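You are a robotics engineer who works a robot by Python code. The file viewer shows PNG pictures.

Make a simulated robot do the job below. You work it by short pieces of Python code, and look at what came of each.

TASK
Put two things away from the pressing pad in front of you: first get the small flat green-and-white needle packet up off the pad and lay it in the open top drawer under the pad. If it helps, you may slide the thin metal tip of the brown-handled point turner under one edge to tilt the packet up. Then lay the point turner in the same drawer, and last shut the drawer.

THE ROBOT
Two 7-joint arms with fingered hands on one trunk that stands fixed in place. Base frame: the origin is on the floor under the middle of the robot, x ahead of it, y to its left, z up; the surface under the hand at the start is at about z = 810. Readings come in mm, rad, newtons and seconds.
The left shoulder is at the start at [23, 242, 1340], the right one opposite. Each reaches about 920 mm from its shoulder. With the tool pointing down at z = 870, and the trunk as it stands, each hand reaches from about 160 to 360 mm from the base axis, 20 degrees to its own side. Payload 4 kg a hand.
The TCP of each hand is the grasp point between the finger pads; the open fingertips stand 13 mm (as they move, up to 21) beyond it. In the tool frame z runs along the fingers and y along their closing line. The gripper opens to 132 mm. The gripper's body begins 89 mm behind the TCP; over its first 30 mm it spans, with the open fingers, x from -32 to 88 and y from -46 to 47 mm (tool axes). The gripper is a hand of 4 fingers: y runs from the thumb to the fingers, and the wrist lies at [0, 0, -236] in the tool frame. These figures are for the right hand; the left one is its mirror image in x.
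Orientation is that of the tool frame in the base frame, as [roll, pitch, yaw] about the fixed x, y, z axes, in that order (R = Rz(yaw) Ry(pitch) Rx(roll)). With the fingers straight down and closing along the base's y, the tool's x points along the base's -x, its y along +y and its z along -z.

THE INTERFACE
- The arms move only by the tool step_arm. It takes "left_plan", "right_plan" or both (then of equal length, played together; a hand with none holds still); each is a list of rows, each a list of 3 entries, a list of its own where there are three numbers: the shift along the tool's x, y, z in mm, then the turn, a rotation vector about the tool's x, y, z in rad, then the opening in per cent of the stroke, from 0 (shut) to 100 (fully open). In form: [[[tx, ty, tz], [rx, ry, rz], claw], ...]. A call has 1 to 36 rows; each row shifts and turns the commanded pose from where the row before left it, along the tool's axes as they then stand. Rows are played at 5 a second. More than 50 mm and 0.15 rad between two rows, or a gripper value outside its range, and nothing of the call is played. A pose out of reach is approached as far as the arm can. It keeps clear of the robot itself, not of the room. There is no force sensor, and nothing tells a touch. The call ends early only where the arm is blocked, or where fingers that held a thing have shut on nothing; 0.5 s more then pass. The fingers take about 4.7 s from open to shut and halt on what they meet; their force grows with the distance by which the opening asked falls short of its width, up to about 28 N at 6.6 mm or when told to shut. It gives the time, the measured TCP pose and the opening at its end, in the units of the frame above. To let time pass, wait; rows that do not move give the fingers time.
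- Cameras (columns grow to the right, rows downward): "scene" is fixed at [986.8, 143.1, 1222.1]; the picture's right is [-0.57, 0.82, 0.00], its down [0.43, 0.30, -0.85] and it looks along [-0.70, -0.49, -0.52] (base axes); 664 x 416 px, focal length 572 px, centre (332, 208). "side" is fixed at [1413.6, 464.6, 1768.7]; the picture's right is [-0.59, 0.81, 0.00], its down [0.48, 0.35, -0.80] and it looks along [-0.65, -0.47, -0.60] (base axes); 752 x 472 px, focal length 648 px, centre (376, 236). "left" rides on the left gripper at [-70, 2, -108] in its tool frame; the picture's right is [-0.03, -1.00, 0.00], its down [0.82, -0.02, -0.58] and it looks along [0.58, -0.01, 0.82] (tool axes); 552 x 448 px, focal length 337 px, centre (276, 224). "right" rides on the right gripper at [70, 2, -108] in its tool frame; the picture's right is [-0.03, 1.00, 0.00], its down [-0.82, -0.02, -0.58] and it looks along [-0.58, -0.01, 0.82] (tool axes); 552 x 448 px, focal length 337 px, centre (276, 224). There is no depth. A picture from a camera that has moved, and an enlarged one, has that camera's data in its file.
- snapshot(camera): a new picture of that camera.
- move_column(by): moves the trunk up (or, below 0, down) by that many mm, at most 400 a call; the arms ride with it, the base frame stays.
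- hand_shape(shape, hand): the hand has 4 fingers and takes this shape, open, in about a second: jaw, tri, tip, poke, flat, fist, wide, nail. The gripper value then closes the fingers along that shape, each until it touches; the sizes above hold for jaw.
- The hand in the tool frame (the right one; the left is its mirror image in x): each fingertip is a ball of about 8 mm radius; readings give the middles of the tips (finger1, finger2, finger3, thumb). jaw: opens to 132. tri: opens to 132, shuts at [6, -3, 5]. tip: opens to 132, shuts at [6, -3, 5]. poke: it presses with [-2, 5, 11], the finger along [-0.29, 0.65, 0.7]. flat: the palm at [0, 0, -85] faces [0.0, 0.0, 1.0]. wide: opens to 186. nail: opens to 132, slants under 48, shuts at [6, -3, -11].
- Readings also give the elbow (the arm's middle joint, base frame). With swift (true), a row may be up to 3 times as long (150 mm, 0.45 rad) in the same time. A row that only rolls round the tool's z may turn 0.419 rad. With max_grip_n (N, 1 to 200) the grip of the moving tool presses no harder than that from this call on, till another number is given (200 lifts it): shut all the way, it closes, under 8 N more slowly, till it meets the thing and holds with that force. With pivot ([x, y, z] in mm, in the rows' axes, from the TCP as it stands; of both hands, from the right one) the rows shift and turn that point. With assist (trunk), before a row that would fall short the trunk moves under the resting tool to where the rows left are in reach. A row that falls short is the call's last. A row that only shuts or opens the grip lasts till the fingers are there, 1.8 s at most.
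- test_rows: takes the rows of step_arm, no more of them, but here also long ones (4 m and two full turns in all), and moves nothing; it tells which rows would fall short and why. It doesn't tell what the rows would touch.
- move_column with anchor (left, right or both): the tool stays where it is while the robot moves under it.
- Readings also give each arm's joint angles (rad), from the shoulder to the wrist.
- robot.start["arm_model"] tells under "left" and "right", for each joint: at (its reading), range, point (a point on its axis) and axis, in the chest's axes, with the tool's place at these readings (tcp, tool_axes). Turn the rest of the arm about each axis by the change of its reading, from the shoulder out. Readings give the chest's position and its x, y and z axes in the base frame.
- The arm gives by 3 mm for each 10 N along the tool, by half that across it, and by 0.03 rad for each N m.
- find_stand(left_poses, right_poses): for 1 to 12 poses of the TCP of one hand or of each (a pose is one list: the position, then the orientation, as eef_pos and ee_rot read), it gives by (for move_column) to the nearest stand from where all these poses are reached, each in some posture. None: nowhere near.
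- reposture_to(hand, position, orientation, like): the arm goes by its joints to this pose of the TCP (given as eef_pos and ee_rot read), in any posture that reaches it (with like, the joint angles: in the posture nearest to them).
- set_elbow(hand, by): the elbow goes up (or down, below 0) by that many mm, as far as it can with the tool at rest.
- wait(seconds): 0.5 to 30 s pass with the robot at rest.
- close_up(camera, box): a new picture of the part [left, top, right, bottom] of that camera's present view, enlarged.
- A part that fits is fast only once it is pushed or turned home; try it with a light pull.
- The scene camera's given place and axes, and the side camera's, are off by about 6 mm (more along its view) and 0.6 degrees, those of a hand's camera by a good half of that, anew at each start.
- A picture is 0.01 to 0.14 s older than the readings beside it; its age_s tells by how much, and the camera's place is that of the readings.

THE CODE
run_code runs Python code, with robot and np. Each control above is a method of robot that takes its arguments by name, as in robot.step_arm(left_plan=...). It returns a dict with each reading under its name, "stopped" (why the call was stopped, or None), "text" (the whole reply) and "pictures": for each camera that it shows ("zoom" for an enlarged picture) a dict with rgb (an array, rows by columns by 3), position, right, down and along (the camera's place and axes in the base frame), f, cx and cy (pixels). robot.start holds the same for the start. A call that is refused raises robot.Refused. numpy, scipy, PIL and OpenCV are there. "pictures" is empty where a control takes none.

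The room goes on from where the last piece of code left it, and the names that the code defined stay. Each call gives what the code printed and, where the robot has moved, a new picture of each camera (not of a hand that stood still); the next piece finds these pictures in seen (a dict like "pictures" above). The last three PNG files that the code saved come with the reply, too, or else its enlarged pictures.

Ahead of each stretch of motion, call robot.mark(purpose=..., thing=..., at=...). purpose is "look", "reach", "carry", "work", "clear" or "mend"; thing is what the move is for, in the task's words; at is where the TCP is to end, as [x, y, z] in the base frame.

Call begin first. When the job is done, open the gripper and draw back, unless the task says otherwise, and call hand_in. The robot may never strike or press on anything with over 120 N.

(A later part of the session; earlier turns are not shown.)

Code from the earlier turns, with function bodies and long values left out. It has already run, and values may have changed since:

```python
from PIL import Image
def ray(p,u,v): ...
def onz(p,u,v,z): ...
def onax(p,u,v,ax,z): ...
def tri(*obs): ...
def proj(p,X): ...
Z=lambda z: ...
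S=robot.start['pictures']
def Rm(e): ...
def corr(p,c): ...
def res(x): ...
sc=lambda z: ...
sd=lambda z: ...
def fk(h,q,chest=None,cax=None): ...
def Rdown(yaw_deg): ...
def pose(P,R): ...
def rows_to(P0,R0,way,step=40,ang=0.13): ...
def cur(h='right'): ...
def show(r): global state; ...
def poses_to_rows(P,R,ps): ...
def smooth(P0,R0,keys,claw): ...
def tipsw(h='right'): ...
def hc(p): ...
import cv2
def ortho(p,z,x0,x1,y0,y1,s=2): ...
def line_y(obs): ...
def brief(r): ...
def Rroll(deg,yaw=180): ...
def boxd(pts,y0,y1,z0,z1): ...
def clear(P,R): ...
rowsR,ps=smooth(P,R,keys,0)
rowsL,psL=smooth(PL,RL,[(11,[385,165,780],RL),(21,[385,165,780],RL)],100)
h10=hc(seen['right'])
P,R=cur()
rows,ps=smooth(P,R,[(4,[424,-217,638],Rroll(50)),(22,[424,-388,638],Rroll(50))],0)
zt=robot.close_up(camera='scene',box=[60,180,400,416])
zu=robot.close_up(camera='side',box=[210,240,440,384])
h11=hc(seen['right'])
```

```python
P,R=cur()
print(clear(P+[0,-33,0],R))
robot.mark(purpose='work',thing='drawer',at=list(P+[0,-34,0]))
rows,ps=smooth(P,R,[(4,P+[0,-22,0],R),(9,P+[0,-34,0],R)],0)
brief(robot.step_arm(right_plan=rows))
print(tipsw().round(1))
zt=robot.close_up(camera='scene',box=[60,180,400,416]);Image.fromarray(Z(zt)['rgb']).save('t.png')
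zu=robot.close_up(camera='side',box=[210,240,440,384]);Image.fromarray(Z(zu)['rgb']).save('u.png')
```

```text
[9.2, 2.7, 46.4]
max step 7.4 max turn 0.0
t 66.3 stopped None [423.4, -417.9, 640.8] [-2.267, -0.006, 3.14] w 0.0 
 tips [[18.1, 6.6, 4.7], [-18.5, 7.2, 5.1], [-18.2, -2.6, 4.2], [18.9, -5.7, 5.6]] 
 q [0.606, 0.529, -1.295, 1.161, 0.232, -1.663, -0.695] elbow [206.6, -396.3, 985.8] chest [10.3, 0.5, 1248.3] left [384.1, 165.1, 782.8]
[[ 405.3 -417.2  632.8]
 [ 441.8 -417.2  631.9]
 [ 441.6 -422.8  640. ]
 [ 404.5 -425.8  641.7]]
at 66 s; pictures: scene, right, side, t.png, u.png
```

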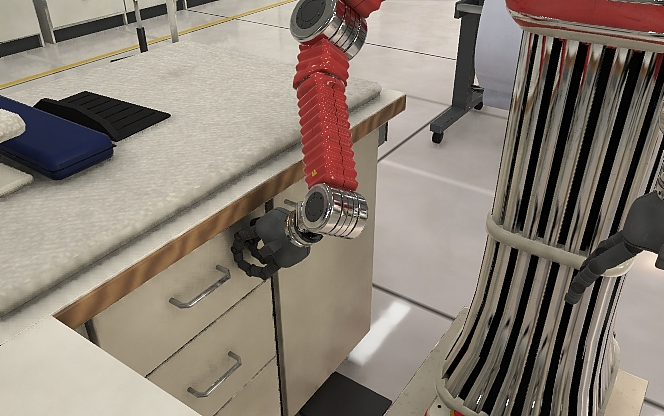

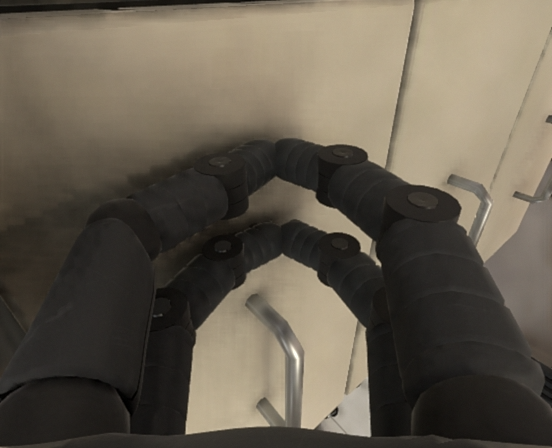

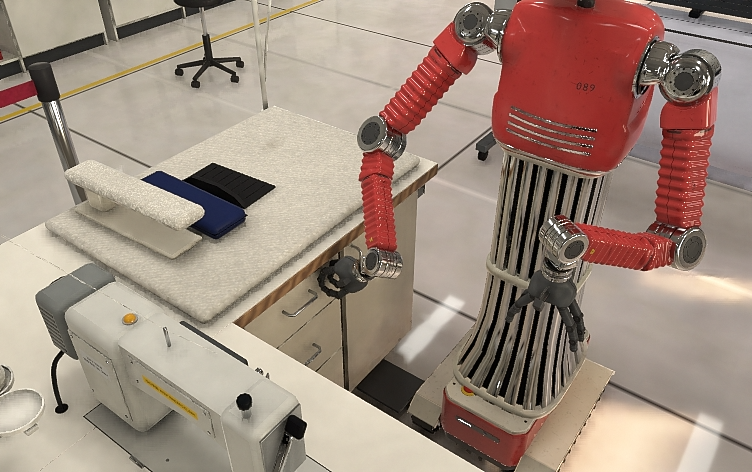

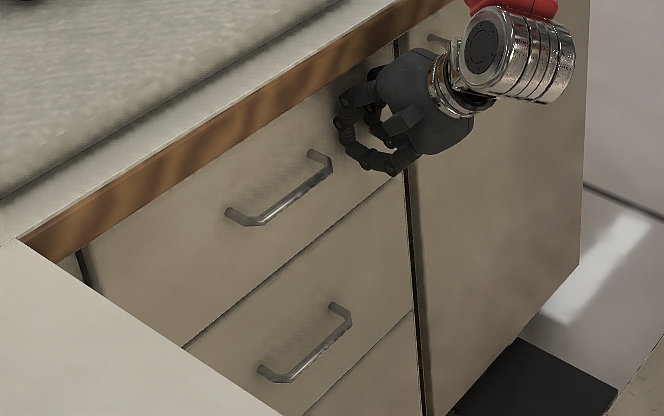

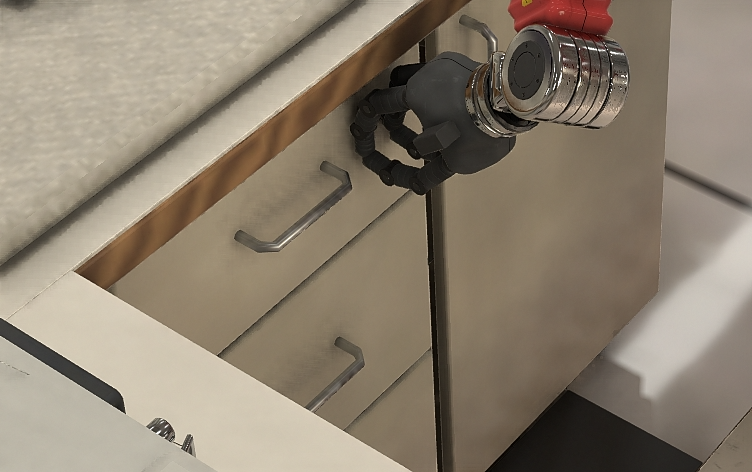

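```python
print('top',onax(sc(zt),311,154,0,478.3).round(1),onax(sc(zt),229,213,0,578.3).round(1),onax(sd(zu),325,167,0,478).round(1),onax(sd(zu),240,237,0,578).round(1))
print('second',onax(sc(zt),332,307,0,478.3).round(1),onax(sc(zt),261,370,0,578.3).round(1),onax(sd(zu),339,342,0,478).round(1))
zw=robot.close_up(camera='right',box=[330,0,500,138])
zx=robot.close_up(camera='scene',box=[150,250,290,405])
```

```text
top [ 478.3 -432.   642.4] [ 578.3 -433.   641.1] [ 478.  -432.   641.1] [ 578.  -431.8  640.2]
second [ 478.3 -431.3  442.2] [ 578.3 -430.9  442.3] [ 478.  -431.6  442.1]
at 66 s; pictures: 105_zoom.png, 106_zoom.png
```

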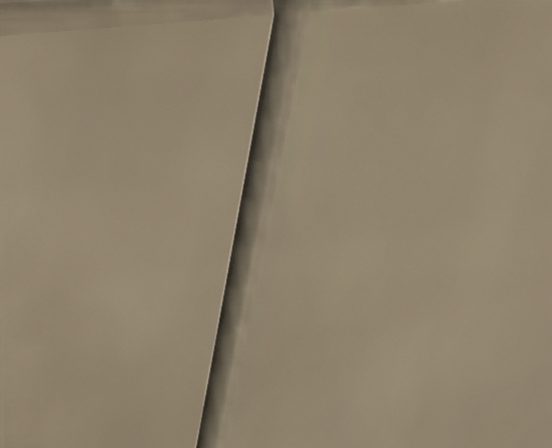

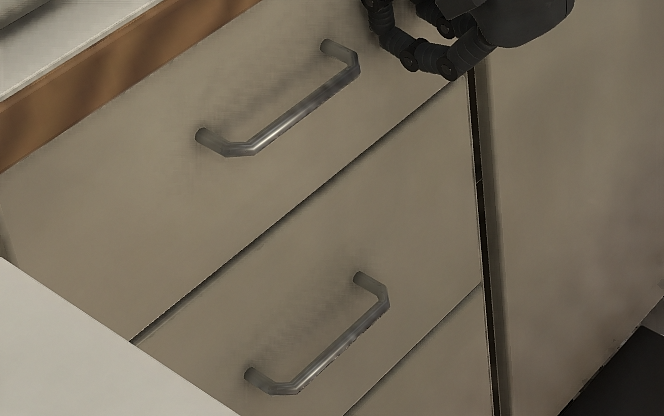

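```python
P,R=cur()
robot.mark(purpose='clear',thing='drawer',at=[423,-255,660])
rows,ps=smooth(P,R,[(3,P+[0,35,0],R),(14,[423,-255,660],R)],lambda i:0 if i<3 else 100)
t=robot.test_rows(right_plan=rows);print(t['text'])
if 'every row' in t['text']:
    brief(robot.step_arm(right_plan=rows))
zt=robot.close_up(camera='scene',box=[60,180,400,416]);Image.fromarray(Z(zt)['rgb']).save('t.png')
s=robot.snapshot(camera='side')['pictures']['side']['rgb']
d=np.abs(cv2.GaussianBlur(s,(3,3),0).astype(int)-cv2.GaussianBlur(S['side']['rgb'],(3,3),0).astype(int)).max(2)
Image.fromarray(np.clip(d*3,0,255).astype('u1')).save('d.png')
```

```text
max step 15.6 max turn 0.0
every row is in reach
right fingertips at the last pose, as now bent (base frame): [[405.0, -259.0, 651.0], [441.0, -258.0, 650.0], [441.0, -264.0, 659.0], [404.0, -266.0, 660.0]]
t 69.4 stopped None [422.4, -257.9, 659.6] [-2.263, -0.005, 3.136] w 131.5 
 tips [[18.0, 72.7, 5.7], [-18.0, 73.5, 4.8], [-17.4, -73.8, 4.7], [18.8, -74.0, 5.2]] 
 q [0.63, 0.236, -1.3, 1.103, 0.194, -1.89, -0.623] elbow [232.8, -297.5, 964.5] chest [10.4, 0.1, 1248.3] left [384.2, 164.9, 782.8]
at 69 s; pictures: scene, right, side, t.png, d.png
```

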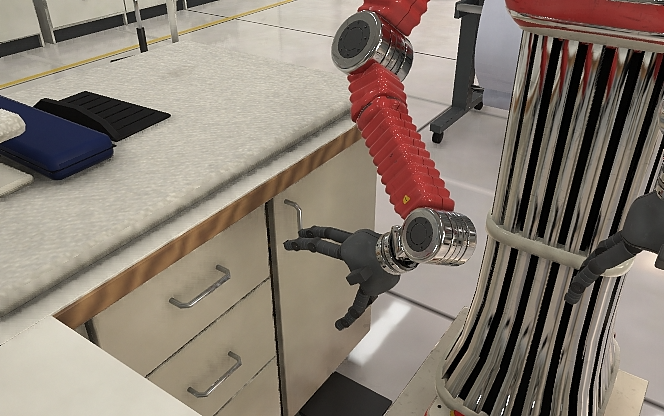

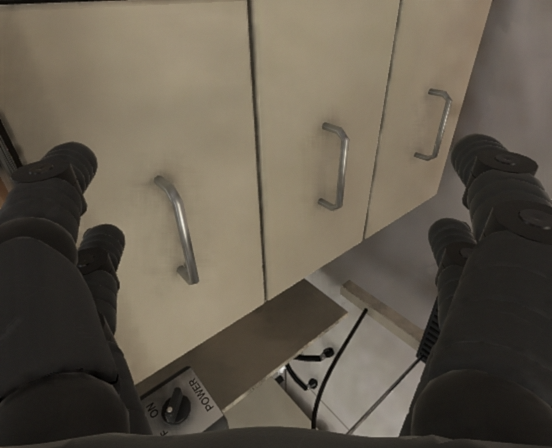

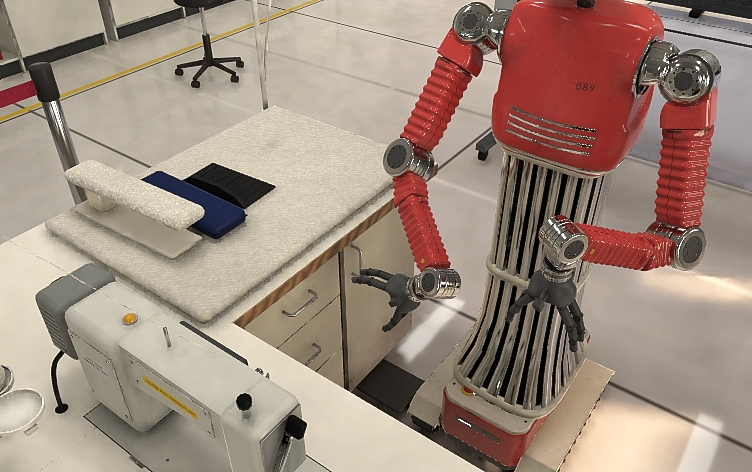

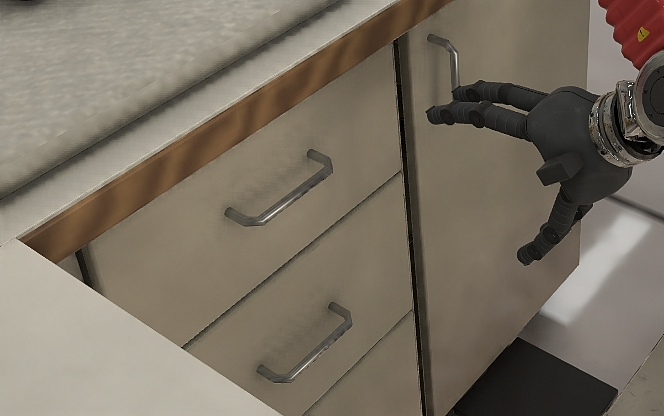

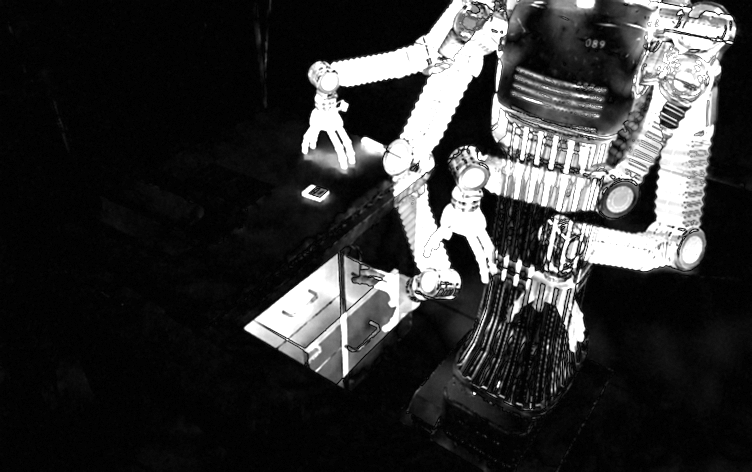

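Request:
hand_in()

```text
Handed in.
```

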